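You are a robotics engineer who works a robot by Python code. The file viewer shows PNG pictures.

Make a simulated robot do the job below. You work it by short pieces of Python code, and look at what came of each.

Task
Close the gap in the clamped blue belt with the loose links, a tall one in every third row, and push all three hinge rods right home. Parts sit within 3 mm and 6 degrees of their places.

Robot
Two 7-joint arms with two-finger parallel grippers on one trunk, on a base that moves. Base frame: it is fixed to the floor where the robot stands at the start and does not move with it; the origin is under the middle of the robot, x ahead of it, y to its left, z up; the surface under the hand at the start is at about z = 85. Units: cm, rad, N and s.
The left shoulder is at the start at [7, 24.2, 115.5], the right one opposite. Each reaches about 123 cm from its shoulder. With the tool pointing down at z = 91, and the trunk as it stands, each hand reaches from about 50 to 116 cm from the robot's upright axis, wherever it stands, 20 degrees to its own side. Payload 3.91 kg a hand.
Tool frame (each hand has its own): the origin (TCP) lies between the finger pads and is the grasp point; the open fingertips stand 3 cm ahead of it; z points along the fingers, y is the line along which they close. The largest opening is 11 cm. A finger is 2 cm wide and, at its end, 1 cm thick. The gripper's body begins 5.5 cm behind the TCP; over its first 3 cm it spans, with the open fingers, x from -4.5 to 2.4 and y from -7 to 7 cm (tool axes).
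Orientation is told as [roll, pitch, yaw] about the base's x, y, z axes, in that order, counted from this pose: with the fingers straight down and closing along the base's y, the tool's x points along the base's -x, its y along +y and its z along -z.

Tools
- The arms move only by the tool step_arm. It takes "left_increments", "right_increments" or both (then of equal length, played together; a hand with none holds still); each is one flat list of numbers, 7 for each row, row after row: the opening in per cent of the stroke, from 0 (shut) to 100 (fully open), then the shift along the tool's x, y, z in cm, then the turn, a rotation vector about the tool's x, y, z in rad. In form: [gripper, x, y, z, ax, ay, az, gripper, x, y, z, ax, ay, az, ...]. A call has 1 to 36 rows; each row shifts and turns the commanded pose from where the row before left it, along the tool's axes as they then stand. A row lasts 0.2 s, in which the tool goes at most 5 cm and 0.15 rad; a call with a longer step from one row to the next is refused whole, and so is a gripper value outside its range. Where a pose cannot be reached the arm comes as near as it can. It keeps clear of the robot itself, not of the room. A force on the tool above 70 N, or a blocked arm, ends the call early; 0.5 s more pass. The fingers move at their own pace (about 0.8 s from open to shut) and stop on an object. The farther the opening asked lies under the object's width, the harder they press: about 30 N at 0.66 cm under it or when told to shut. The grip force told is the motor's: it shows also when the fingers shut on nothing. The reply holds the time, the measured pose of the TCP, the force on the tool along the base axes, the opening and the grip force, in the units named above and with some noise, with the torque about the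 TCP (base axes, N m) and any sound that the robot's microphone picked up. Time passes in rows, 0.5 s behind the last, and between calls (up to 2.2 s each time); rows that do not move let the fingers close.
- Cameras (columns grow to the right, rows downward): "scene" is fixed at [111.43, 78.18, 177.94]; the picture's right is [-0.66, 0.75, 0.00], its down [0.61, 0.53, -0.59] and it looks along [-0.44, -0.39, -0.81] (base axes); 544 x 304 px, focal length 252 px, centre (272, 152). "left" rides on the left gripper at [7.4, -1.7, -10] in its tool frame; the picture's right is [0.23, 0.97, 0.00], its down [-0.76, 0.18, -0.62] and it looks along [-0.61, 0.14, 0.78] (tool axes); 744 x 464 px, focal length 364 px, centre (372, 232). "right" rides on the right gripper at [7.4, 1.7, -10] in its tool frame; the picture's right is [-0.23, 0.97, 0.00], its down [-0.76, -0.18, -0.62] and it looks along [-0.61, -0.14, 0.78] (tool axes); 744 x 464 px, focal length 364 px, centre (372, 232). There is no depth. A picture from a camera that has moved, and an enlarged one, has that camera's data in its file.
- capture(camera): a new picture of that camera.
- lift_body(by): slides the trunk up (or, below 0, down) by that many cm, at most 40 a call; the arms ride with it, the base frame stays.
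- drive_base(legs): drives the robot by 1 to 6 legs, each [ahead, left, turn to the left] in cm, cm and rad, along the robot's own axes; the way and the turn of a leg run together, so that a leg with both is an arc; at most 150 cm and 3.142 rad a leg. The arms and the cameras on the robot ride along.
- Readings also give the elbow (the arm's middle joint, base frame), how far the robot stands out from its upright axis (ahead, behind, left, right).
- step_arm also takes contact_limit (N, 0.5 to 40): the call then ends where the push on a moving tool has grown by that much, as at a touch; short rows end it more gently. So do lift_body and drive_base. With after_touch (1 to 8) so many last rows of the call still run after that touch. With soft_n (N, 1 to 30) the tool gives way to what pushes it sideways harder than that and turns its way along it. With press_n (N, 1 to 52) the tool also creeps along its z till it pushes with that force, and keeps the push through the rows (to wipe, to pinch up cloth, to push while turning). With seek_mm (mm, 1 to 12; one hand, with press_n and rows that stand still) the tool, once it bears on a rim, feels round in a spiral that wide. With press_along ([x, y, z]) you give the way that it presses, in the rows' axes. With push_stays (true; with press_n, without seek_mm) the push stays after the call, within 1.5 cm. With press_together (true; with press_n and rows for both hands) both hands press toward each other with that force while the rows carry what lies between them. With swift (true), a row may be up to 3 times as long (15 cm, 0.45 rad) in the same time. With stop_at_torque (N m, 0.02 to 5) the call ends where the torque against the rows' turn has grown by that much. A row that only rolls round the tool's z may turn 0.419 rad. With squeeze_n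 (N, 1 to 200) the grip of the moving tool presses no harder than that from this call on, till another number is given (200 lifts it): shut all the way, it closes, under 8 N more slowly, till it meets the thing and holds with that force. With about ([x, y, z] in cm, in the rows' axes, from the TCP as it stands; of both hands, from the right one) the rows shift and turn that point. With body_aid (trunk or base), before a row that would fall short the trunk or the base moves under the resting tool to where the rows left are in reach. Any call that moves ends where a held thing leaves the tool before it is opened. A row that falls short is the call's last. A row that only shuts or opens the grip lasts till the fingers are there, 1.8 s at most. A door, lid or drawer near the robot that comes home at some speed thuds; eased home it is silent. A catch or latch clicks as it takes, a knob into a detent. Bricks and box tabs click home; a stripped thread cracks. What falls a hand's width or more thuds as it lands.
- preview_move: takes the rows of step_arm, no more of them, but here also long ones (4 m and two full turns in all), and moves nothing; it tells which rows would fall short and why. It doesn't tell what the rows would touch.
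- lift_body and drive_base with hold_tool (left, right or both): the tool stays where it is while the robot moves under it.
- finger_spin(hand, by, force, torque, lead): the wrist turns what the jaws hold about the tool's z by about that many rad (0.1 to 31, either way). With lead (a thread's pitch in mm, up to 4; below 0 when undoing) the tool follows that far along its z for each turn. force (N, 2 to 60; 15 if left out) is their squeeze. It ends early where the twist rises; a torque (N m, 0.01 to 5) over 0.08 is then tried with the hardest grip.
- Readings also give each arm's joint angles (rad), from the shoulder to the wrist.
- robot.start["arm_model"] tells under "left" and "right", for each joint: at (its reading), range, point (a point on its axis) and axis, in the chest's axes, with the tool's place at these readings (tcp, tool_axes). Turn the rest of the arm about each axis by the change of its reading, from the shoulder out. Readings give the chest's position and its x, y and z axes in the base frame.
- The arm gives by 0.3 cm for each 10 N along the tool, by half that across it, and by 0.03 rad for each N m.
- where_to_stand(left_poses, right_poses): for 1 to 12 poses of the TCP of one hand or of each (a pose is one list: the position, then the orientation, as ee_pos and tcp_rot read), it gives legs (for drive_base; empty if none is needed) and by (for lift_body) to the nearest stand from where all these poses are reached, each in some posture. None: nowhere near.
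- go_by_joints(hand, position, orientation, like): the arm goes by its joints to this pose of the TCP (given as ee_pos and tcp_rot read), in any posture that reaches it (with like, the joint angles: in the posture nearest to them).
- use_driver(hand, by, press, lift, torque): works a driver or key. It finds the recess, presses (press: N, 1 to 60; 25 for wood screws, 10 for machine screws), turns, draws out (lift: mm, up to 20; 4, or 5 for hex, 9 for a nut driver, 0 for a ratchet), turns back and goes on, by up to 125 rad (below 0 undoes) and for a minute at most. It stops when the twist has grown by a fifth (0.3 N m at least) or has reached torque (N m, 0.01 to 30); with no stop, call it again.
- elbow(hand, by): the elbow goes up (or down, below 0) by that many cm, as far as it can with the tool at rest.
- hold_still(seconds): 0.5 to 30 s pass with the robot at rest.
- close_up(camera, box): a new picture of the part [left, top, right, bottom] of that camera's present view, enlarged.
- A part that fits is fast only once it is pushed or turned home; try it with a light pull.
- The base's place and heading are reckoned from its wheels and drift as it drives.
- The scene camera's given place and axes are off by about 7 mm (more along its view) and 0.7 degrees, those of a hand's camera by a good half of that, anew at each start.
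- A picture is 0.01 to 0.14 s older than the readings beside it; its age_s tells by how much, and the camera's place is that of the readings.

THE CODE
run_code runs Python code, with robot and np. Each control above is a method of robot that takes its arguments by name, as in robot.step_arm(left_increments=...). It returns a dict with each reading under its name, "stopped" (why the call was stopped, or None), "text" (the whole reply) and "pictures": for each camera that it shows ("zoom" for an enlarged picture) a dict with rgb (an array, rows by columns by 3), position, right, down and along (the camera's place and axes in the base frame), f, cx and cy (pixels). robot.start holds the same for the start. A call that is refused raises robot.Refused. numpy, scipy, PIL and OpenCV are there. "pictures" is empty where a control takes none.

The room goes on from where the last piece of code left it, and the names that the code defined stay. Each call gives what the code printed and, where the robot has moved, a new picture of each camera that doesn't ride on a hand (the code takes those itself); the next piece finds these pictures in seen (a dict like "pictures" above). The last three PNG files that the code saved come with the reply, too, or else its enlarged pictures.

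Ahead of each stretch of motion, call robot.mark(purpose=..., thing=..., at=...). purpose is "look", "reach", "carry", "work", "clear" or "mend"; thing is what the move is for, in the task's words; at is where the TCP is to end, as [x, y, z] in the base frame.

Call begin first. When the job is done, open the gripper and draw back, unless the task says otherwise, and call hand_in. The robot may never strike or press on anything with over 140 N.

Request:
begin()

```text
The code runs in /workdir/runs/start0.
time: 0.0
left_ee_pos: [47.74, 59.88, 120.87]
left_tcp_rot: [-0.004, 0.003, -0.002]
left_ft_force: [0.1, 0.3, 0.7]
left_torque: [-0.01, 0.03, 0.03]
left_finger_gap: 11.0
left_grip_force: 0.0
left_joint angles: [0.541, 1.995, -0.283, 2.089, 2.028, -1.632, 0.361]
left_elbow: [-0.89, 73.9, 135.69]
right_ee_pos: [73.95, -2.47, 122.14]
right_tcp_rot: [-0.003, 0.001, 0.0]
right_ft_force: [0.2, 0.2, -0.6]
right_torque: [0.03, -0.02, 0.01]
right_finger_gap: 11.02
right_grip_force: 0.1
right_joint angles: [1.819, 0.508, -1.398, 1.705, -1.314, 1.822, -1.894]
right_elbow: [54.59, -47.3, 128.2]
trunk travel left (down, up): [-60.0, 34.0]
robot x, y, heading: [-0.1, 0.18, 0.002]
stands out: [79.6, 27.0, 83.7, 55.4]
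chest position: [0.79, 0.46, 115.5]
chest axes: [[1.0, 0.0, -0.0071], [0.0, 1.0, -0.0032], [0.0071, 0.0032, 1.0]]
at 0 s; pictures: scene
```

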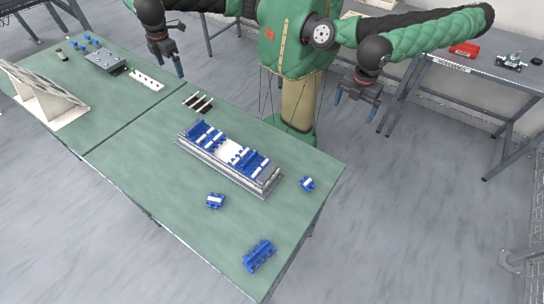

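```python
from PIL import Image
print(robot.start.keys())
print(robot.start['arm_model'])
def save(p,name,s=1):
    im=Image.fromarray(np.asarray(p['rgb']).astype(np.uint8))
    if s!=1: im=im.resize((int(im.width*s),int(im.height*s)),Image.LANCZOS)
    im.save(name)
r=robot.close_up(camera='scene',box=[165,105,295,205]); z1=r['pictures']['zoom']; save(z1,'z1.png')
print({k:v for k,v in z1.items() if k!='rgb'}, z1['rgb'].shape)
r=robot.capture(camera='left'); L0=r['pictures']['left']; save(L0,'l0.png')
r=robot.capture(camera='right'); R0=r['pictures']['right']; save(R0,'r0.png')
print(r['text'])
```

```text
dict_keys(['stopped', 'text', 'time', 'left_ee_pos', 'left_tcp_rot', 'left_ft_force', 'left_torque', 'left_finger_gap', 'left_grip_force', 'left_joint angles', 'left_elbow', 'right_ee_pos', 'right_tcp_rot', 'right_ft_force', 'right_torque', 'right_finger_gap', 'right_grip_force', 'right_joint angles', 'right_elbow', 'trunk travel left (down, up)', 'robot x, y, heading', 'stands out', 'chest position', 'chest axes', 'pictures', 'arm_model'])
{'left': {'at': [0.5414, 1.99509, -0.28309, 2.08968, 2.02737, -1.63118, 0.36076], 'range': [[-1.15192, 2.96706], [-0.40143, 2.56563], [-2.56563, 2.56563], [0.03491, 2.51327], [-2.86234, 2.86234], [-2.00713, 2.00713], [-3.00197, 3.00197]], 'point': [[6.18, 15.21, 0.17], [6.18, 23.88, 0.19], [2.7, 38.64, 5.94], [-1.89, 73.52, 20.4], [14.08, 71.04, 23.2], [45.75, 59.08, 25.6], [45.83, 59.11, 20.1]], 'axis': [[0.0, -1.0, -0.0032], [0.8534, -0.0017, 0.5213], [0.2146, -0.9102, -0.3542], [0.2178, 0.3981, -0.8911], [-0.9332, 0.3523, -0.0707], [-0.3525, -0.9358, -0.0094], [-0.0131, -0.0051, 0.9999]], 'slides': [False, False, False, False, False, False, False], 'tcp': [46.0, 59.18, 6.6], 'tool_axes': [[-0.9999, -0.0004, -0.0131], [-0.0005,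 1.0, 0.0051], [0.0131, 0.0051, -0.9999]]}, 'right': {'at': [1.81898, 0.50824, -1.39818, 1.70449, -1.31423, 1.82282, -1.89386], 'range': [[-1.15192, 2.96706], [-0.40143, 2.56563], [-2.56563, 2.56563], [0.03491, 2.51327], [-2.86234, 2.86234], [-2.00713, 2.00713], [-3.00197, 3.00197]], 'point': [[6.18, -15.96, 0.07], [6.18, -24.62, 0.04], [19.89, -32.53, 3.59], [53.45, -47.79, 12.96], [61.63, -34.51, 18.04], [71.95, -3.38, 26.81], [72.03, -3.35, 21.31]], 'axis': [[0.0, -1.0, -0.0032], [0.2526, 0.0031, -0.9676], [0.8453, -0.4873, 0.2191], [-0.3297, -0.1531, 0.9316], [0.3041, 0.9169, 0.2583], [-0.9482, 0.3176, -0.011], [0.0133, 0.0053, -0.9999]], 'slides': [False, False, False, False, False, False, False], 'tcp': [72.21, -3.28, 7.81], 'tool_axes': [[-0.9999, 0.0001, -0.0133], [0.0, 1.0, 0.0053], [0.0133, 0.0053, -0.9999]]}}
{'position': array([111.43,  78.18, 177.94]), 'right': array([-0.6564,  0.7544,  0.    ]), 'down': array([ 0.6101,  0.5308, -0.5882]), 'along': array([-0.4438, -0.3861, -0.8087]), 'f': 765.7, 'cx': 399.7, 'cy': 142.9, 'age_s': 0.028} (304, 544, 3)
taken
at 0 s; pictures: z1.png, l0.png, r0.png
```

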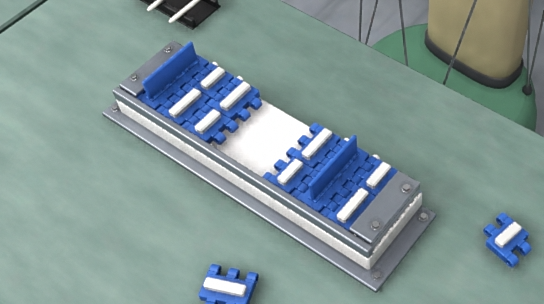

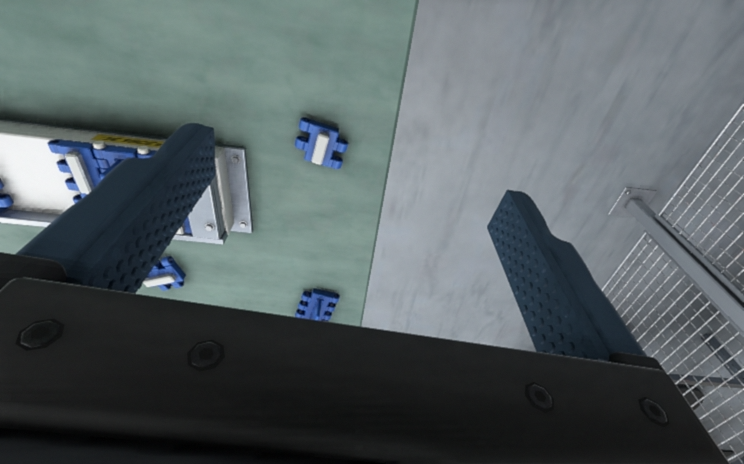

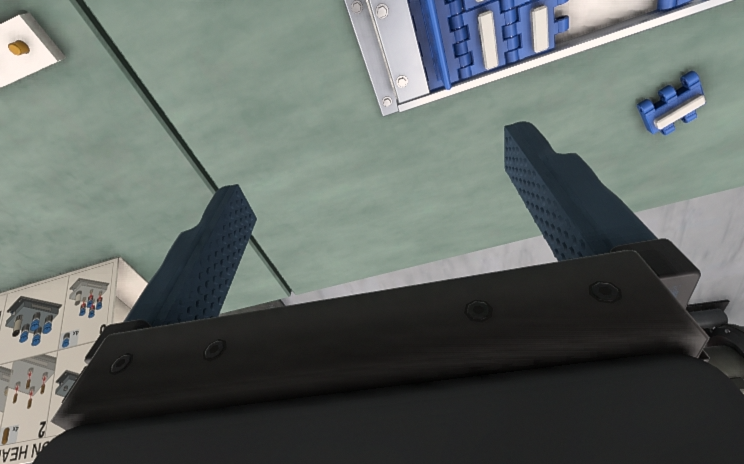

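```python
def zoom(cam,box,name,s=1):
    r=robot.close_up(camera=cam,box=box); z=r['pictures']['zoom']; save(z,name,s); return z
S0=robot.start['pictures']['scene']
za=zoom('scene',[185,115,275,190],'z1.png',2)
zb=zoom('scene',[170,80,230,125],'z2.png',2)
zc=zoom('scene',[195,170,325,285],'z3.png',2)
```

```text
at 0 s; pictures: z1.png, z2.png, z3.png
```

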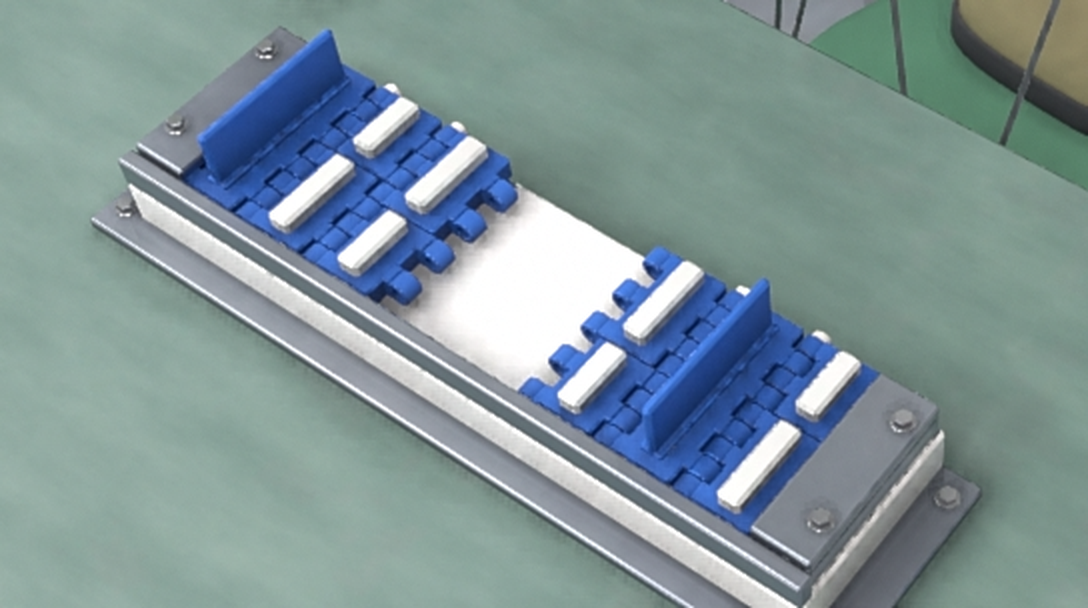

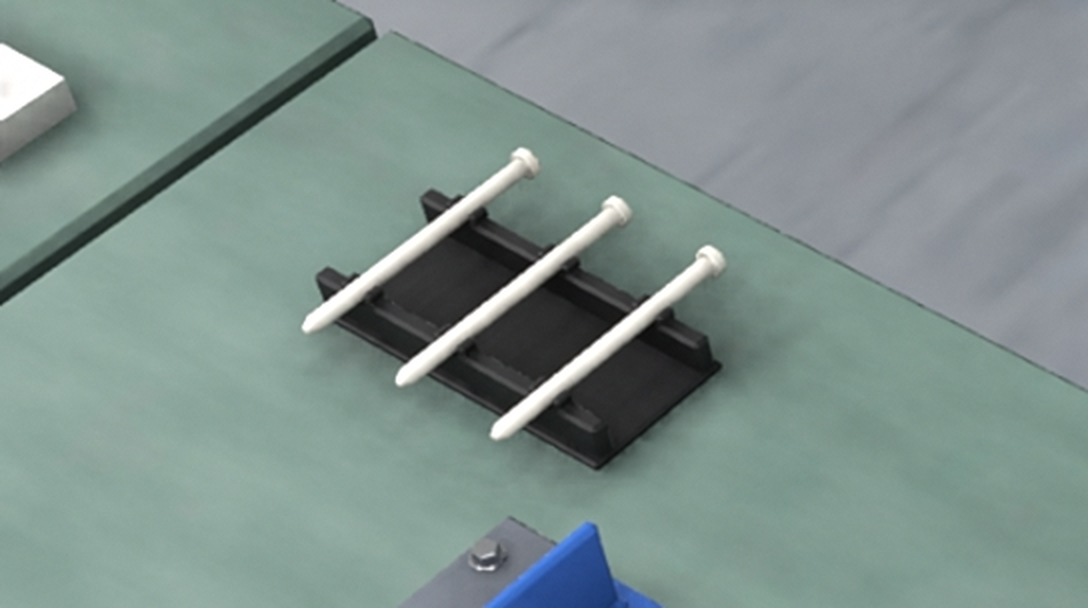

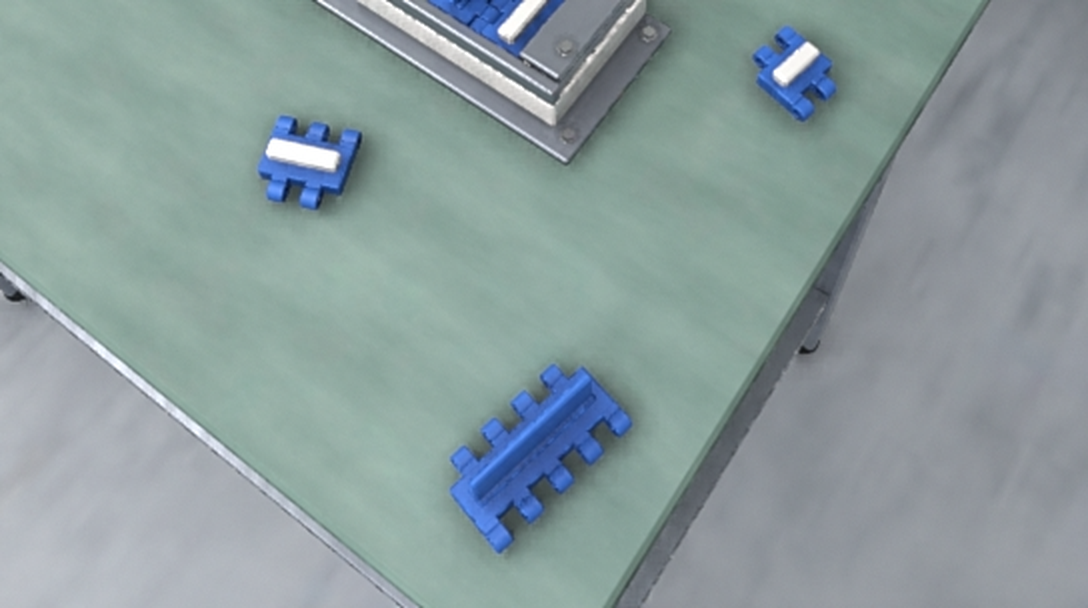

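```python
def ray(p,u,v):
    d=np.array(p['along'])+np.array(p['right'])*(u-p['cx'])/p['f']+np.array(p['down'])*(v-p['cy'])/p['f']
    return np.array(p['position'],float),d/np.linalg.norm(d)
def hit(p,u,v,z):
    o,d=ray(p,u,v); return o+d*(z-o[2])/d[2]
def proj(p,X):
    d=np.asarray(X,float)-np.array(p['position']); w=d@np.array(p['along'])
    return np.stack([p['cx']+p['f']*(d@np.array(p['right']))/w, p['cy']+p['f']*(d@np.array(p['down']))/w],-1)
def tri(obs):
    A=np.zeros((3,3));b=np.zeros(3)
    for p,u,v in obs:
        o,d=ray(p,u,v);M=np.eye(3)-np.outer(d,d);A+=M;b+=M@o
    X=np.linalg.solve(A,b)
    return X,[np.round(np.linalg.norm(np.cross(X-ray(p,u,v)[0],ray(p,u,v)[1])),2) for p,u,v in obs]
np.set_printoptions(precision=2,suppress=True,linewidth=160)
for n,p,u,v,z in [('base corner',za,92,220,85.3),('base corner2',za,982,483,85.3),('base c3',zc,567,161,85.3),('short',zc,796,62,87),('long',zc,303,153,87),('tall a',zc,477,485,88.5),('tall b',zc,585,372,88.5),
  ('rod1 head',zb,525,160,87.5),('rod1 tip',zb,305,328,87.5),('rod2 head',zb,617,210,87.5),('rod2 tip',zb,399,382,87.5),('rod3 head',zb,711,260,87.5),('rod3 tip',zb,494,435,87.5),
  ('kn',za,502,193,89),('kn',za,403,287,89),('kn',za,660,260,89),('kn',za,532,390,89)]:
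    print(n,hit(p,u/2,v/2,z))
zl=zoom('left',[0,100,260,262],'z1.png',1.5)
zr=zoom('right',[330,0,744,150],'z2.png',1.5)
zl2=zoom('left',[280,100,380,180],'z3.png',1)
```

```text
base corner [86.32 -4.32 85.3 ]
base corner2 [66.21 45.65 85.3 ]
base c3 [80.63 47.34 85.3 ]
short [63.3  55.75 87.  ]
long [93.6  32.67 87.  ]
tall a [101.88  58.97  88.5 ]
tall b [92.16 59.45 88.5 ]
rod1 head [ 57.53 -20.99  87.5 ]
rod1 tip [ 69.19 -19.79  87.5 ]
rod2 head [ 57.05 -15.96  87.5 ]
rod2 tip [ 68.66 -14.75  87.5 ]
rod3 head [ 56.52 -10.99  87.5 ]
rod3 tip [68.1  -9.85 87.5 ]
kn [71.09 14.7  89.  ]
kn [79.06 15.5  89.  ]
kn [68.63 24.69 89.  ]
kn [79.07 25.66 89.  ]
at 0 s; pictures: z1.png, z2.png, z3.png
```

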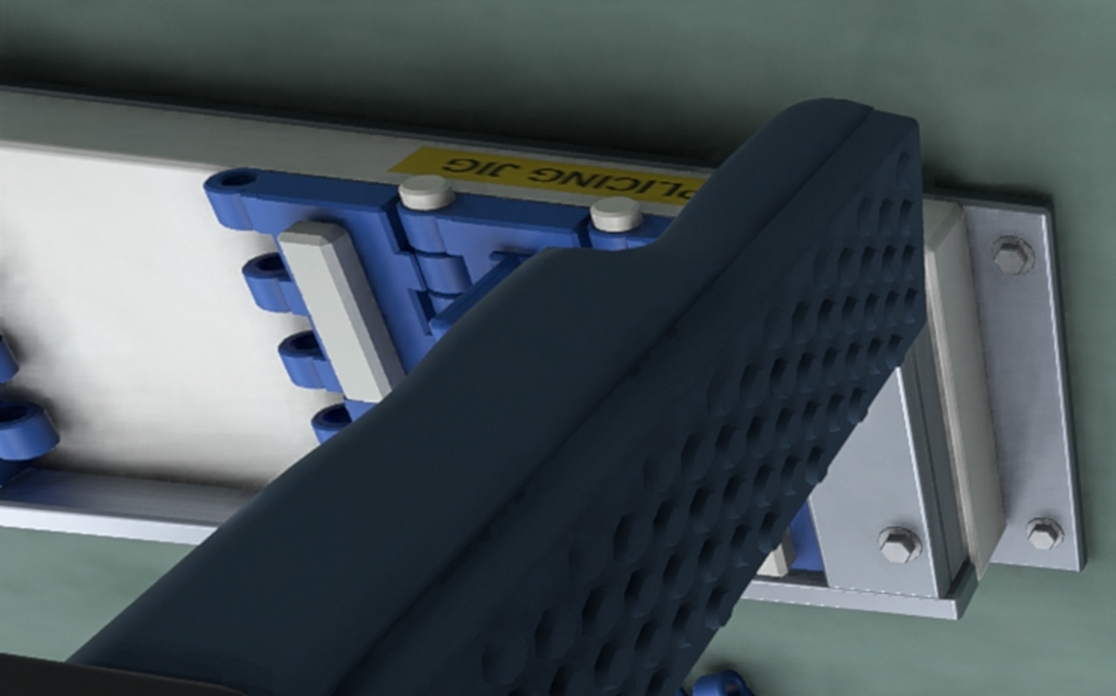

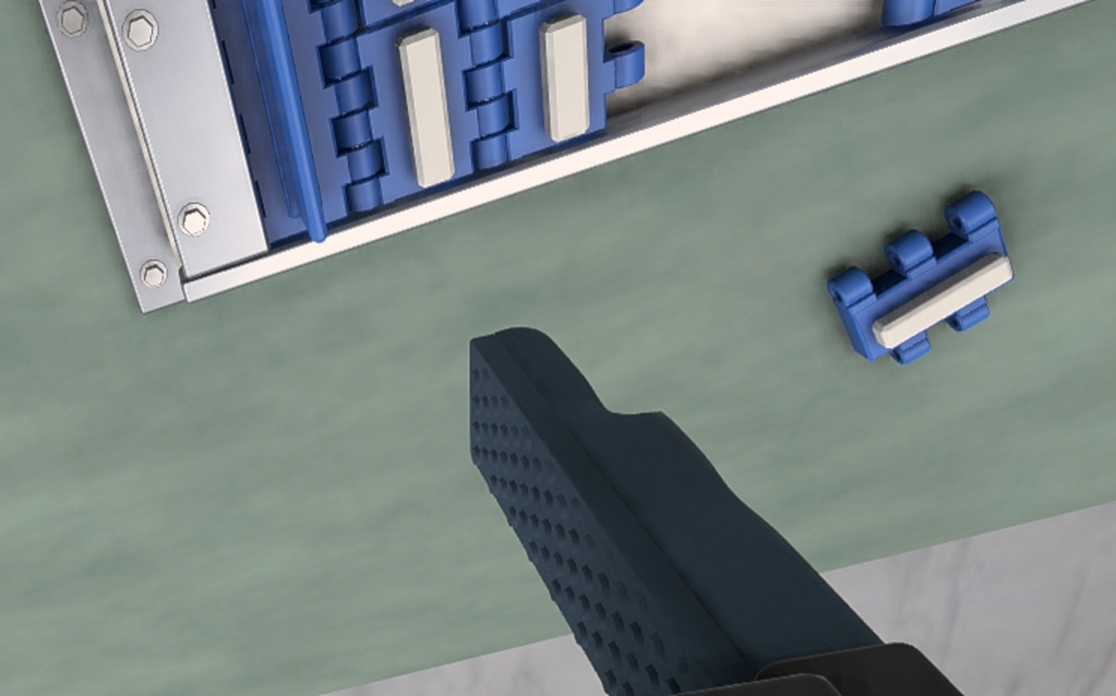

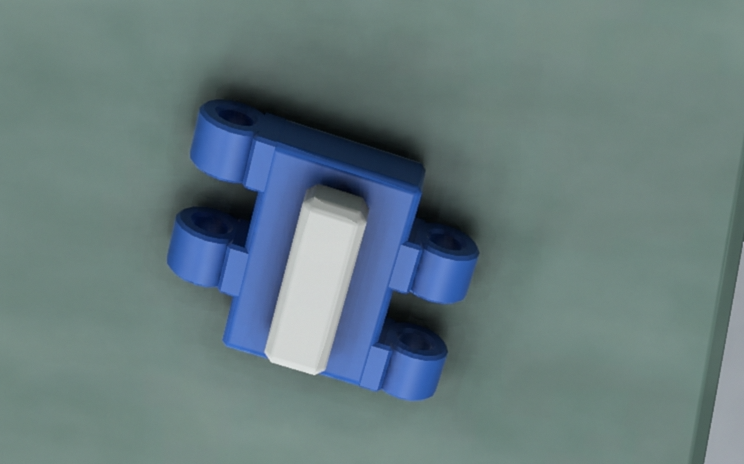

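```python
import time, cv2, pickle
SZ={'scene':(544,304),'left':(744,464),'right':(744,464)}
def mosaic(cam,box,s=4):
    W,H=SZ[cam]; base=robot.capture(camera=cam)['pictures'][cam]
    tw,th=W/s,H/s
    l,t,r_,b=box
    nx=int(np.ceil((r_-l)/(tw-2)));ny=int(np.ceil((b-t)/(th-2)))
    OW,OH=int((r_-l)*s),int((b-t)*s)
    out=np.zeros((OH,OW,3),np.uint8)
    P=dict(base);P['f']=base['f']*s;P['cx']=(base['cx']-l)*s;P['cy']=(base['cy']-t)*s
    poss=[]
    for j in range(ny):
        for i in range(nx):
            x0=int(min(l+i*(tw-2),W-tw));y0=int(min(t+j*(th-2),H-th))
            z=robot.close_up(camera=cam,box=[x0,y0,x0+tw,y0+th])['pictures']['zoom']
            k=P['f']/z['f']
            # pixel-edge coordinates -> index coordinates
            M=np.array([[k,0,P['cx']-k*z['cx']+0.5*k-0.5],[0,k,P['cy']-k*z['cy']+0.5*k-0.5]])
            w=cv2.warpAffine(np.asarray(z['rgb']),M,(OW,OH),flags=cv2.INTER_LINEAR,borderMode=cv2.BORDER_REPLICATE)
            m=cv2.warpAffine(np.ones((H,W),np.uint8),M,(OW,OH),flags=cv2.INTER_NEAREST)>0
            out[m]=w[m]; poss.append(np.r_[z['position'],z['right'],z['down'],z['along']])
    P['rgb']=out; P['spread']=np.std(poss,0); P['cam']=cam
    m=np.mean(poss,0);P['position'],P['right'],P['down'],P['along']=m[:3],m[3:6],m[6:9],m[9:]
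    return P
t0=time.time()
MS=mosaic('scene',[170,85,322,280],6); print(time.time()-t0)
ML=mosaic('left',[0,105,360,330],4); print(time.time()-t0)
MR=mosaic('right',[335,0,744,145],4); print(time.time()-t0)
for M in (MS,ML,MR): print({k:v for k,v in M.items() if k!='rgb'},M['rgb'].shape)
save(MS,'m1.png');save(ML,'m2.png');save(MR,'m3.png')
```

```text
9.047281980514526
15.408071756362915
27.324135541915894
{'position': array([111.43,  78.18, 177.94]), 'right': array([-0.66,  0.75,  0.  ]), 'down': array([ 0.61,  0.53, -0.59]), 'along': array([-0.44, -0.39, -0.81]), 'f': 1511.4, 'cx': 612.0, 'cy': 402.0, 'age_s': 0.028, 'spread': array([0., 0., 0., 0., 0., 0., 0., 0., 0., 0., 0., 0.]), 'cam': 'scene'} (1170, 912, 3)
{'position': array([ 40.37,  58.45, 130.83]), 'right': array([-0.23,  0.97, -0.  ]), 'down': array([0.76, 0.18, 0.62]), 'along': array([ 0.61,  0.14, -0.78]), 'f': 1455.2, 'cx': 1488.0, 'cy': 508.0, 'age_s': 0.048, 'spread': array([0., 0., 0., 0., 0., 0., 0., 0., 0., 0., 0., 0.]), 'cam': 'left'} (900, 1440, 3)
{'position': array([ 66.54,  -0.94, 132.29]), 'right': array([ 0.23,  0.97, -0.  ]), 'down': array([ 0.76, -0.18,  0.62]), 'along': array([ 0.61, -0.14, -0.78]), 'f': 1455.2, 'cx': 148.0, 'cy': 928.0, 'age_s': 0.03, 'spread': array([0., 0., 0., 0., 0., 0., 0., 0., 0., 0., 0., 0.]), 'cam': 'right'} (580, 1636, 3)
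at 0 s; pictures: m1.png, m2.png, m3.png
```

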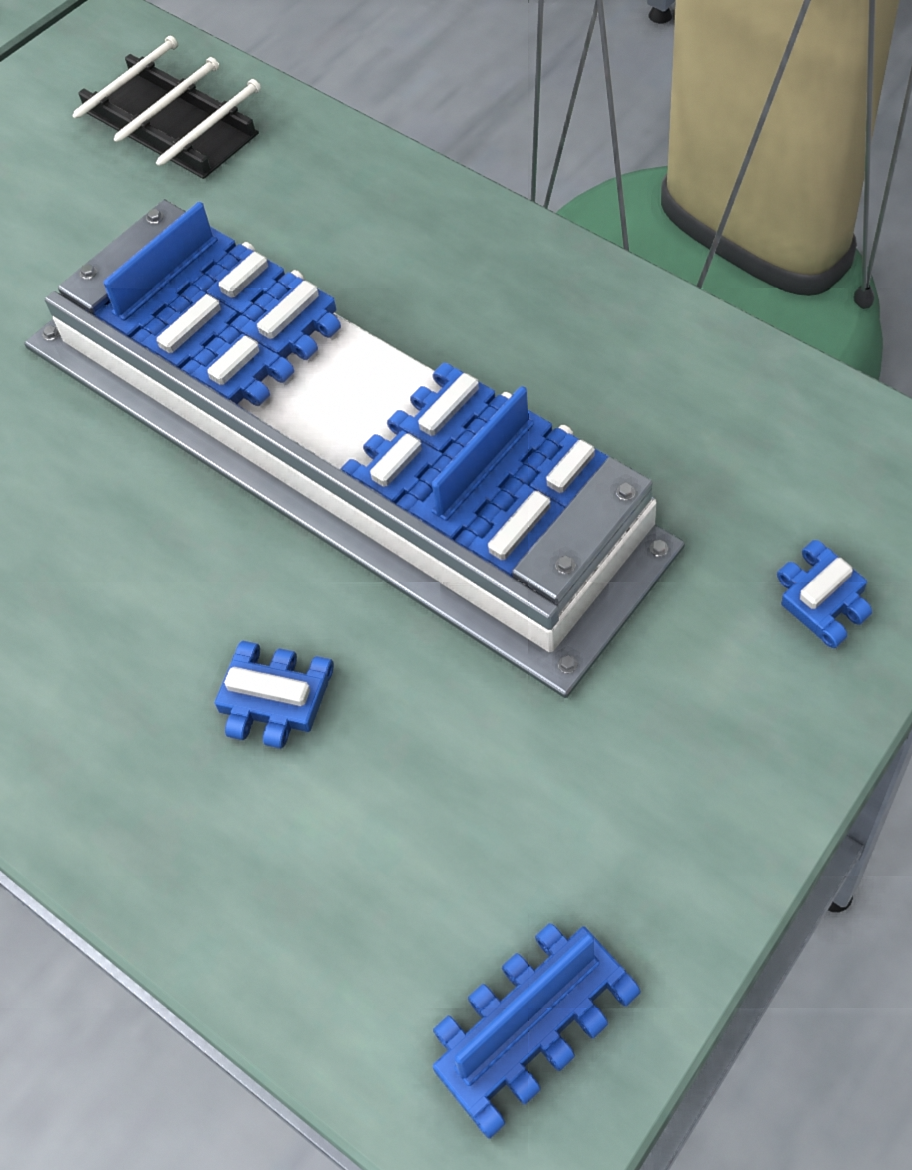

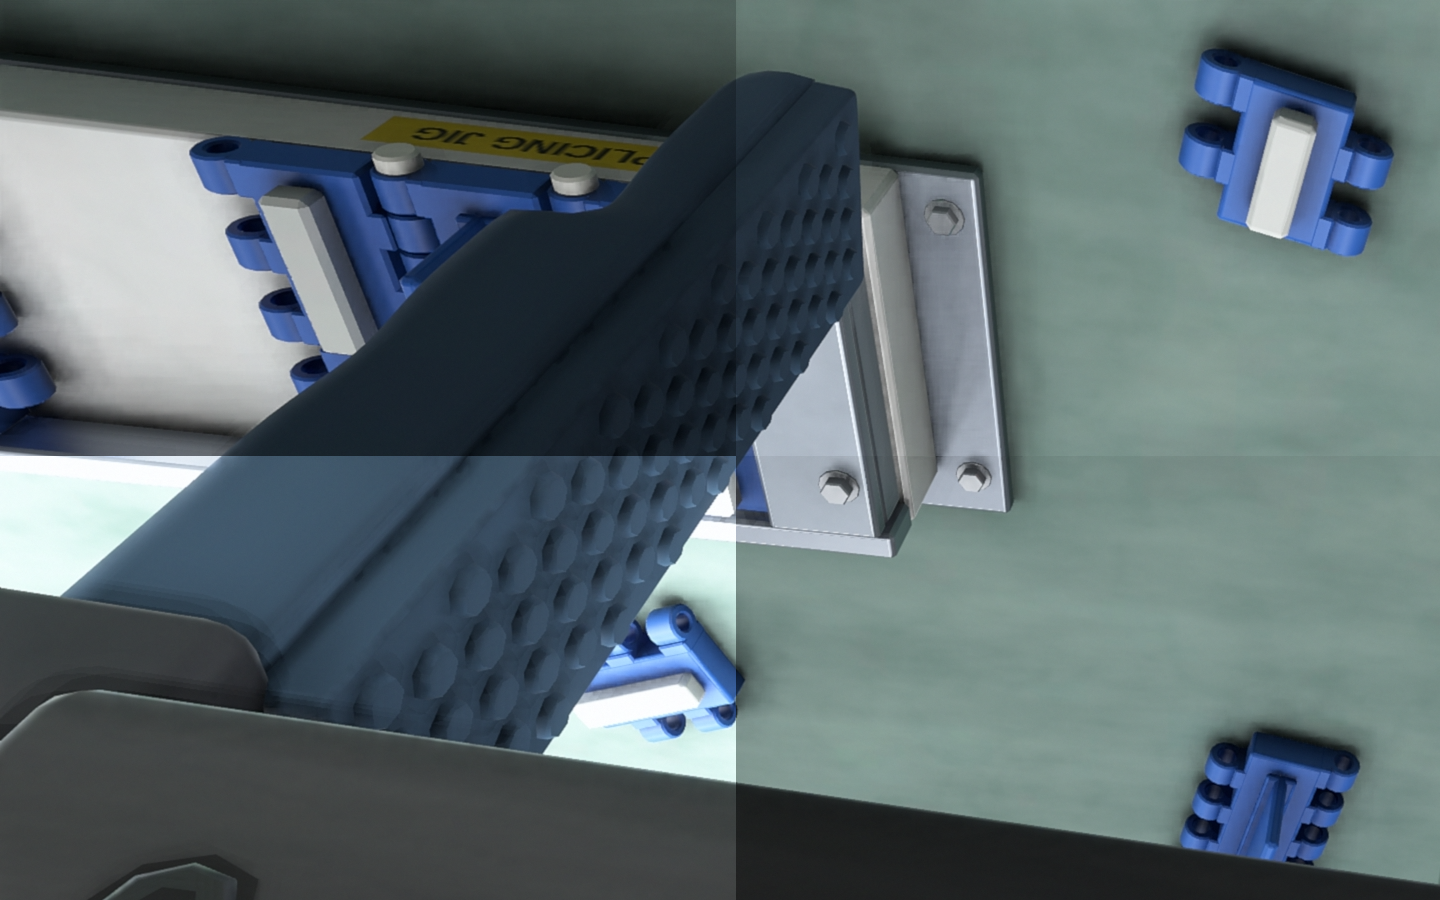

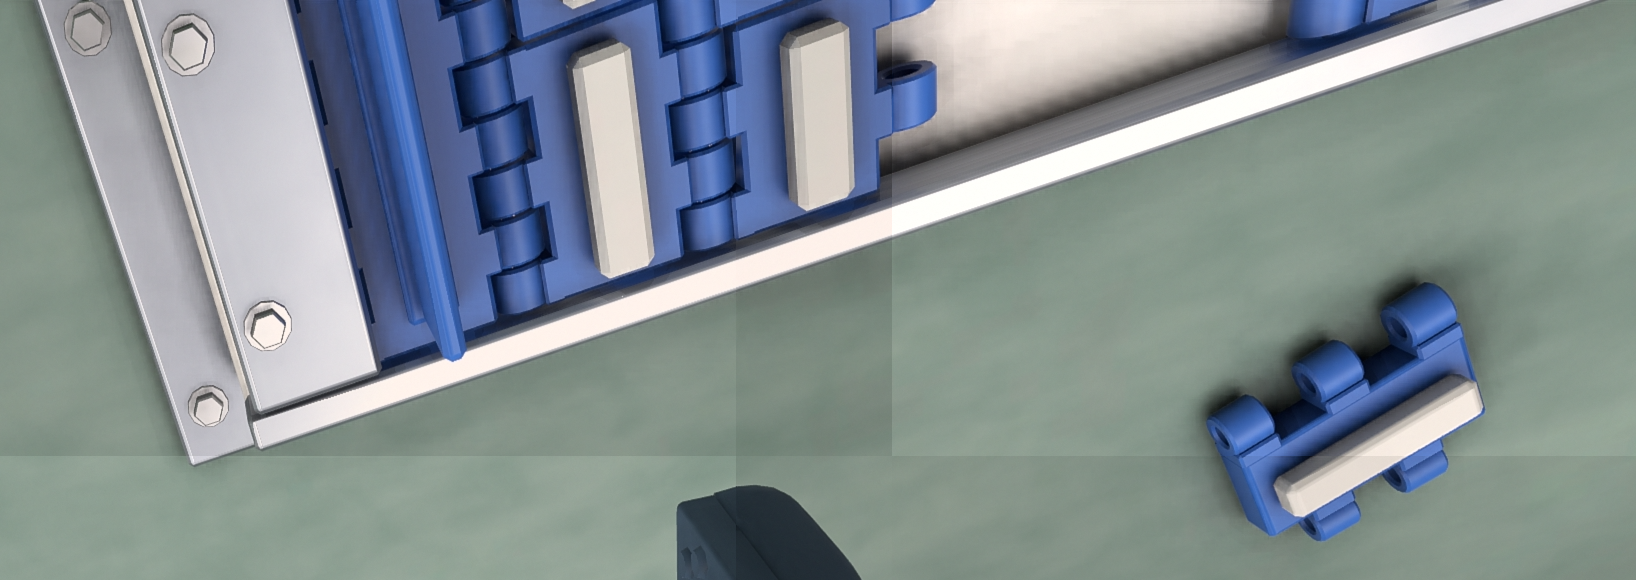

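```python
pts={'bolt base far+':[(MS,568,663),(ML,972,477)],'bolt base near+':[(MS,659,547),(ML,941,219)],'bolt clamp far+':[(MS,565,564),(ML,838,488)],
'base far+':[(MS,567,692),(ML,1006,510)],'base near+':[(MS,683,541),(ML,976,178)],'rail+':[(MS,553,615),(ML,892,555)],
'bolt base far-':[(MS,49,331),(MR,207,408)],'bolt clamp far-':[(MS,87,271),(MR,267,328)],'bolt clamp near-':[(MS,153,215),(MR,188,46)],
'base far-':[(MS,26,343),(MR,192,463)],'rail-':[(MS,46,297),(MR,262,447)],
'short bar near':[(MS,843,562),(ML,1295,131)],'short bar far':[(MS,807,598),(ML,1270,235)],
'long bar +':[(MS,304,689),(MR,1473,402),(ML,690,697)],'long bar -':[(MS,229,678),(MR,1295,503)],
'row5 long bar near':[(MS,470,378),(ML,286,206)],'row5 long bar far':[(MS,426,425),(ML,344,352)],
'tall top near':[(MS,584,929),(ML,1274,843)]}
for k,v in pts.items(): print(k,*tri(v))
```

```text
bolt base far+ [78.94 46.26 85.3 ] [np.float64(0.27), np.float64(0.27)]
bolt base near+ [67.87 44.98 84.99] [np.float64(0.28), np.float64(0.28)]
bolt clamp far+ [75.73 43.24 90.93] [np.float64(0.24), np.float64(0.24)]
base far+ [80.49 47.57 85.12] [np.float64(0.27), np.float64(0.27)]
base near+ [66.21 45.95 84.67] [np.float64(0.38), np.float64(0.38)]
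rail+ [78.86 44.93 90.48] [np.float64(0.17), np.float64(0.17)]
bolt base far- [83.62 -3.38 84.96] [np.float64(0.99), np.float64(0.99)]
bolt clamp far- [79.83 -1.04 90.68] [np.float64(0.93), np.float64(0.93)]
bolt clamp near- [72.81 -1.75 90.89] [np.float64(0.98), np.float64(0.98)]
base far- [85.44 -4.25 84.42] [np.float64(0.94), np.float64(0.94)]
rail- [83.3  -1.79 90.05] [np.float64(0.92), np.float64(0.92)]
short bar near [61.12 56.28 86.69] [np.float64(0.58), np.float64(0.58)]
short bar far [65.02 56.04 86.66] [np.float64(0.54), np.float64(0.54)]
long bar + [91.69 35.31 87.12] [np.float64(0.73), np.float64(0.94), np.float64(0.41)]
long bar - [94.11 30.78 86.52] [np.float64(0.91), np.float64(0.91)]
row5 long bar near [68.61 27.37 90.53] [np.float64(0.07), np.float64(0.07)]
row5 long bar far [73.71 27.99 90.73] [np.float64(0.03), np.float64(0.03)]
tall top near [92.41 60.28 90.32] [np.float64(0.68), np.float64(0.68)]
at 0 s; pictures: none, as the robot has not moved
```

```python
from scipy.spatial.transform import Rotation as Rot
from PIL import ImageDraw
R0m=np.diag([-1.,1,-1])
def rpy2R(rpy): return Rot.from_euler('xyz',rpy).as_matrix()@R0m
def R2rpy(R): return Rot.from_matrix(R@R0m.T).as_euler('xyz')
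def pose(r,h): return np.array(r[h+'_ee_pos'],float),rpy2R(r[h+'_tcp_rot'])
r=robot.capture(camera='left'); print(r.keys())
for h,P in (('left',L0),('right',R0)):
    p,R=pose(robot.start,h)
    print(h,R.T@(P['position']-p),[np.round(R.T@P[k],4).tolist() for k in ('right','down','along')])
    for y in(-5.5,5.5):
        for x in (1,-1): print(x,y,proj(P,p+R@np.array([x,y,3])))
def sheet(ims,name,cols=2):
    ims=[np.asarray(i) for i in ims]; H=max(i.shape[0] for i in ims);W=max(i.shape[1] for i in ims)
    rows=(len(ims)+cols-1)//cols; o=np.zeros((H*rows,W*cols,3),np.uint8)
    for k,i in enumerate(ims): o[(k//cols)*H:(k//cols)*H+i.shape[0],(k%cols)*W:(k%cols)*W+i.shape[1]]=i
    Image.fromarray(o).save(name)
def gam(a,g=0.6): return (255*(np.asarray(a)/255.)**g).astype(np.uint8)
F=[]
for cam,box in (('left',[140,112,264,189]),('left',[450,180,574,257]),('right',[170,172,294,249]),('right',[460,112,584,189])):
    z=robot.close_up(camera=cam,box=box)['pictures']['zoom'];F.append(z);print(z['f'],z['cx'],z['cy'])
sheet([gam(z['rgb']) for z in F],'f.png')
```

```text
dict_keys(['stopped', 'text', 'taken', 'pictures'])
left [ 7.4  -1.48 -9.93] [[0.23, 0.9731, -0.002], [-0.759, 0.178, -0.6263], [-0.6092, 0.1455, 0.7796]]
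1 -5.5 [225.19 124.47]
-1 -5.5 [225.98 171.23]
1 5.5 [500.57 183.46]
-1 5.5 [480.59 221.17]
right [  7.42   1.5  -10.15] [[-0.2268, 0.9739, -0.0021], [-0.7609, -0.1787, -0.6239], [-0.608, -0.1399, 0.7815]]
1 -5.5 [242.65 182.38]
-1 -5.5 [262.34 219.88]
1 5.5 [514.22 124.27]
-1 5.5 [513.69 170.42]
2182.9 1392.0 721.0
2182.9 -468.0 313.0
2182.9 1212.0 361.0
2182.9 -528.0 721.0
at 0 s; pictures: f.png
```

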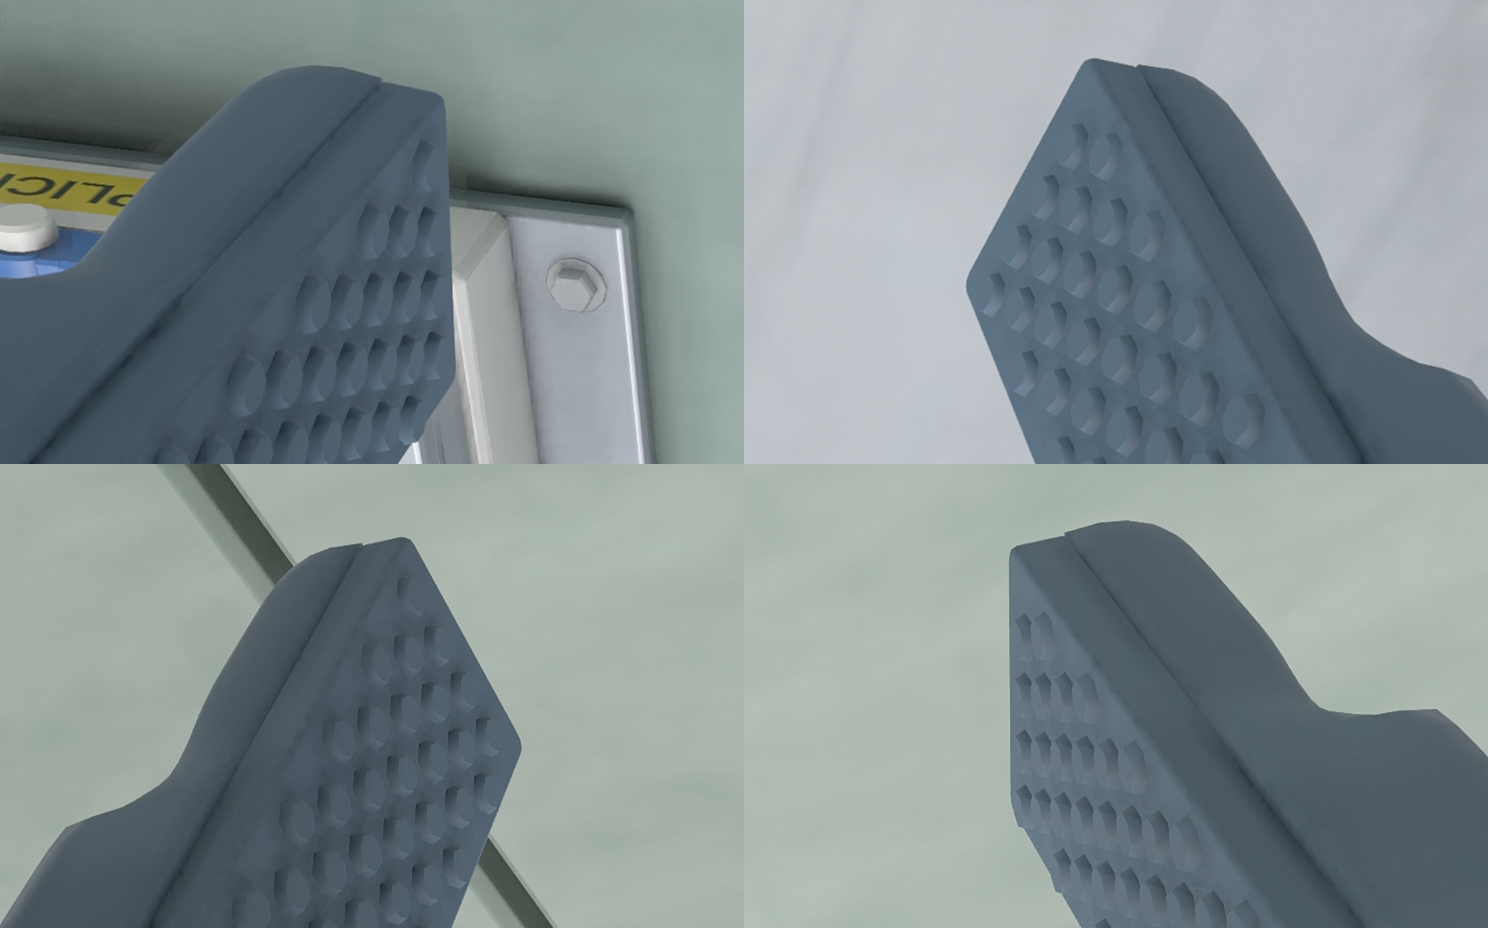

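```python
from scipy.optimize import least_squares
def Rc(P): return np.stack([P['right'],P['down'],P['along']],1)
COR={'scene':np.zeros(6),'left':np.zeros(6),'right':np.zeros(6)}
def cor(P,c=None):
    c=COR[P['cam']] if c is None else c
    R=Rc(P); U,_,Vt=np.linalg.svd(R); R=U@Vt
    Q=dict(P); Q['position']=np.array(P['position'])+R@c[:3]; R2=R@Rot.from_rotvec(c[3:]).as_matrix()
    Q['right'],Q['down'],Q['along']=R2.T; return Q
for P,c in ((S0,'scene'),(za,'scene'),(zb,'scene'),(zc,'scene'),(L0,'left'),(R0,'right'),(zl,'left'),(zl2,'left'),(zr,'right'),(F[0],'left'),(F[1],'left'),(F[2],'right'),(F[3],'right')): P['cam']=c
pl,Rl=pose(robot.start,'left'); pr,Rr=pose(robot.start,'right')
# finger obs: picture, tool pose, gap, sx, sy, u, v
FO=[(F[0],pl,Rl,11,1,-1,444,96),(F[0],pl,Rl,11,-1,-1,456,378),(F[1],pl,Rl,11,1,1,346,57),(F[1],pl,Rl,11,-1,1,221,288),
    (F[2],pr,Rr,11,1,-1,408,72),(F[2],pr,Rr,11,-1,-1,523,283),(F[3],pr,Rr,11,1,1,265,84),(F[3],pr,Rr,11,-1,1,267,339)]
pts['long bar +']=pts['long bar +'][:2]
del pts['tall top near']
def BA(pts,FO,verbose=True,sig=2.5):
    names=list(pts); X0=np.array([tri([(cor(p),u,v) for p,u,v in pts[n]])[0] for n in names])
    cams=['scene','left','right']
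    x0=np.r_[np.concatenate([COR[c] for c in cams]),1,0,3,X0.ravel()]
    def res(x,sp=False):
        C={c:x[6*i:6*i+6] for i,c in enumerate(cams)}; a,dy,zt=x[18:21]; X=x[21:].reshape(-1,3); out=[];lab=[];cache={}
        def cp(P):
            if id(P) not in cache: cache[id(P)]=cor(P,C[P['cam']])
            return cache[id(P)]
        for n,Xi in zip(names,X):
            for P,u,v in pts[n]:
                d=np.linalg.norm(Xi-P['position']); s=np.hypot(sig,0.03*P['f']/d)
                out+=list((proj(cp(P),Xi)-[u,v])/s);lab+=[n+P['cam']]*2
        for P,p,R,g,sx,sy,u,v in FO:
            out+=list((proj(cp(P),p+R@np.array([sx*a,sy*(g/2+dy),zt]))-[u,v])/(P['f']/400));lab+=['fing'+P['cam']]*2
        out+=list(C['scene']/[.5,.5,1,.01,.01,.01])
        for c in cams[1:]: out+=list(C[c]/[.3,.3,.6,.006,.006,.006])
        out+=[(a-1)/.05,dy/.05,(zt-3)/.08]
        return (np.array(out),lab) if sp else np.array(out)
    s=least_squares(res,x0,loss='soft_l1')
    for i,c in enumerate(cams): COR[c]=s.x[6*i:6*i+6]
    cov=np.linalg.inv(s.jac.T@s.jac); sd=np.sqrt(np.diag(cov))
    rr,lab=res(s.x,True)
    if verbose:
        for i,c in enumerate(cams): print(c,COR[c][:3],np.degrees(COR[c][3:]),'sd',sd[6*i:6*i+3],np.degrees(sd[6*i+3:6*i+6]))
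        print('finger',s.x[18:21],'rms',np.sqrt(np.mean(rr**2)),[(l,round(v,1)) for l,v in zip(lab,rr) if abs(v)>2])
        for i,n in enumerate(names): print(n,s.x[21+3*i:24+3*i],sd[21+3*i:24+3*i])
    return dict(zip(names,s.x[21:].reshape(-1,3)))
W=BA(pts,FO)
```

```text
scene [ 0.16 -0.09  0.27] [0.15 0.82 0.18] sd [0.49 0.46 0.47] [0.29 0.26 0.37]
left [ 0.02 -0.29  0.86] [0.11 0.02 0.02] sd [0.09 0.1  0.14] [0.35 0.29 0.18]
right [ 0.28  0.03 -0.25] [-0.08  0.01  0.27] sd [0.1  0.1  0.16] [0.32 0.31 0.2 ]
finger [0.96 0.01 2.99] rms 0.33294169170924015 []
bolt base far+ [77.77 47.04 85.89] [0.29 0.23 0.47]
bolt base near+ [66.88 45.91 85.96] [0.27 0.21 0.5 ]
bolt clamp far+ [74.58 44.12 91.48] [0.27 0.21 0.41]
base far+ [79.32 48.29 85.66] [0.29 0.23 0.48]
base near+ [65.27 46.93 85.67] [0.26 0.21 0.5 ]
rail+ [77.68 45.68 90.95] [0.28 0.22 0.43]
bolt base far- [82.64 -2.42 85.64] [0.28 0.21 0.61]
bolt clamp far- [78.95 -0.16 91.21] [0.23 0.16 0.56]
bolt clamp near- [71.96 -0.85 91.25] [0.19 0.15 0.59]
base far- [84.46 -3.29 85.16] [0.29 0.22 0.61]
rail- [82.37 -0.9  90.67] [0.26 0.18 0.55]
short bar near [60.34 56.99 87.6 ] [0.25 0.18 0.51]
short bar far [64.15 56.72 87.45] [0.26 0.19 0.49]
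long bar + [90.9  35.75 87.33] [0.28 0.27 0.41]
long bar - [93.36 31.41 87.02] [0.29 0.26 0.41]
row5 long bar near [67.56 28.91 91.42] [0.24 0.27 0.43]
row5 long bar far [72.54 29.36 91.47] [0.25 0.26 0.42]
at 0 s; pictures: none, as the robot has not moved
```

```python
ST={'r':robot.start}; GR={'left':100.,'right':100.}; LOG=[]
def cur(h): return pose(ST['r'],h)
def yawR(yaw,pitch=0,roll=0): return rpy2R([roll,pitch,yaw])
def rows_from(p,R,poses,grips):
    rows=[]
    for (q,Q),g in zip(poses,grips):
        rows+=[float(g)]+list(map(float,R.T@(q-p)))+list(map(float,Rot.from_matrix(R.T@Q).as_rotvec())); p,R=q,Q
    return rows
def prof(n):
    t=(np.arange(n)+.5)/n; v=np.minimum(1,np.minimum(t,1-t)/0.3+0.15); return np.cumsum(v)/v.sum()
def curve(P,rad=4):
    P=[np.array(a,float) for a in P]; out=[P[0]]
    for i in range(1,len(P)-1):
        a,b,c=P[i-1],P[i],P[i+1]; la,lc=np.linalg.norm(a-b),np.linalg.norm(c-b)
        s=b+(a-b)/la*min(rad,la*.5); e=b+(c-b)/lc*min(rad,lc*.5)
        for t in np.linspace(0,1,12): out.append((1-t)**2*s+2*t*(1-t)*b+t*t*e)
    out.append(P[-1]); out=np.array(out); L=np.r_[0,np.cumsum(np.linalg.norm(np.diff(out,axis=0),axis=1))]
    return out,L
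def plan(h,way,R1=None,grip=None,step=3.6,n=None,rot=(0,1),rad=4,rv=None,start=None,gat=0):
    p,R=cur(h) if start is None else start
    R1=R if R1 is None else R1
    C,L=curve([p]+list(way),rad)
    rv=Rot.from_matrix(R1@R.T).as_rotvec() if rv is None else np.array(rv,float)
    if n is None:
        n=2
        while True:
            s=prof(n); ds=np.diff(np.r_[0,s]).max()
            if ds*L[-1]<=step and ds*np.linalg.norm(rv)/(rot[1]-rot[0])<=0.143: break
            n+=1
    s=prof(n); poses=[]
    for si in s:
        q=np.array([np.interp(si*L[-1],L,C[:,k]) for k in range(3)])
        f=np.clip((si-rot[0])/(rot[1]-rot[0]),0,1)
        poses.append((q,Rot.from_rotvec(rv*f).as_matrix()@R))
    g=GR[h] if grip is None else grip
    return rows_from(p,R,poses,[g if si>=gat else GR[h] for si in s])
def show(r,h):
    print('t',r['time'],'stopped',r['stopped'],'|',h,'pos',r[h+'_ee_pos'],'rot',r[h+'_tcp_rot'],'F',r[h+'_ft_force'],'T',r[h+'_torque'],'gap',r[h+'_finger_gap'],'grip',r[h+'_grip_force'],'q',r[h+'_joint angles'])
    ex=[l for l in r['text'].split('\n') if not l.startswith(('left_','right_','time','trunk','robot x','stands','chest'))]
    if ex: print(ex)
def run(h,rows,**kw):
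    r=robot.step_arm(**{h+'_increments':rows},**kw); ST['r']=r; GR[h]=rows[-7]; LOG.append(r); show(r,h); return r
def prev(h,rows):
    r=robot.preview_move(**{h+'_increments':rows}); print(len(rows)//7,'rows:',r['text'])
def cap(cam):
    P=robot.capture(camera=cam)['pictures'][cam]; P['cam']=cam
    if cam!='scene': P['tool']=cur(cam); P['gap']=ST['r'][cam+'_finger_gap']
    return P
_mos=mosaic
def mosaic(cam,box,s=4):
    P=_mos(cam,box,s)
    if cam!='scene': P['tool']=cur(cam); P['gap']=ST['r'][cam+'_finger_gap']
    return P
rows=plan('left',[[60.5,57.1,104],[62.0,56.9,98.5]],yawR(-0.07),grip=36)
prev('left',rows)
robot.mark(purpose='reach',thing='short loose link',at=[62.2,56.9,89.7])
r=run('left',rows)
L1=cap('left'); save(L1,'l1.png')
p,R=cur('left'); print(R.T@(L1['position']-p),(R.T@Rc(L1)).round(4).tolist())
```

```text
10 rows: every row is in reach
t 3.2 stopped None | left pos [61.99, 57.03, 98.8] rot [0.004, 0.0, -0.065] F [-0.2, -0.4, 0.0] T [0.01, 0.02, 0.0] gap 4.02 grip 0.0 q [-0.325, 1.904, 0.162, 1.993, 1.785, -1.278, 0.408]
["left joints allow a turn about the tool's z of: [3.316, -2.967]"]
[ 7.51 -1.54 -9.89] [[0.2275, -0.76, -0.6088], [0.9738, 0.1773, 0.1426], [-0.0005, -0.6252, 0.7804]]
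at 3 s; pictures: scene, l1.png
```

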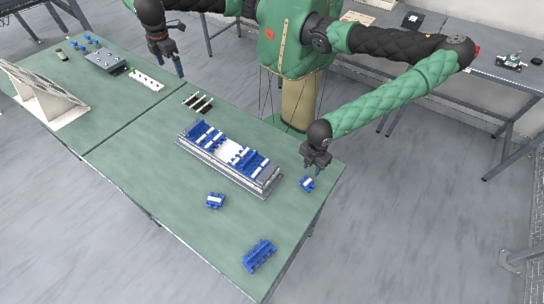

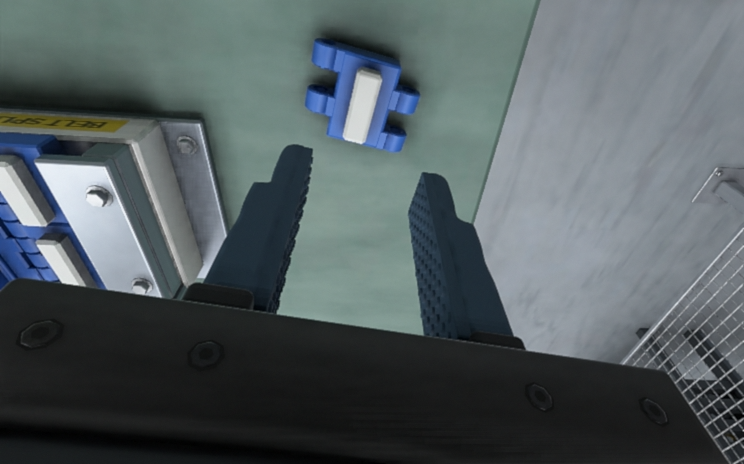

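```python
def zoom(cam,box,name=None,s=1,g=1):
    z=robot.close_up(camera=cam,box=[float(b) for b in box])['pictures']['zoom']; z['cam']=cam
    if cam!='scene': z['tool']=cur(cam); z['gap']=ST['r'][cam+'_finger_gap']
    if name: 
        q=dict(z); q['rgb']=gam(z['rgb'],g); save(q,name,s)
    return z
A1=mosaic('left',[272,25,458,255],4); 
q=dict(A1);q['rgb']=gam(A1['rgb'],.75);save(q,'a.png',1.5)
A2=mosaic('left',[0,100,240,305],4); q=dict(A2);q['rgb']=gam(A2['rgb'],.75);save(q,'b.png')
A3=mosaic('scene',[285,140,345,200],6); save(A3,'c.png',2)
```

```text
at 3 s; pictures: a.png, b.png, c.png
```

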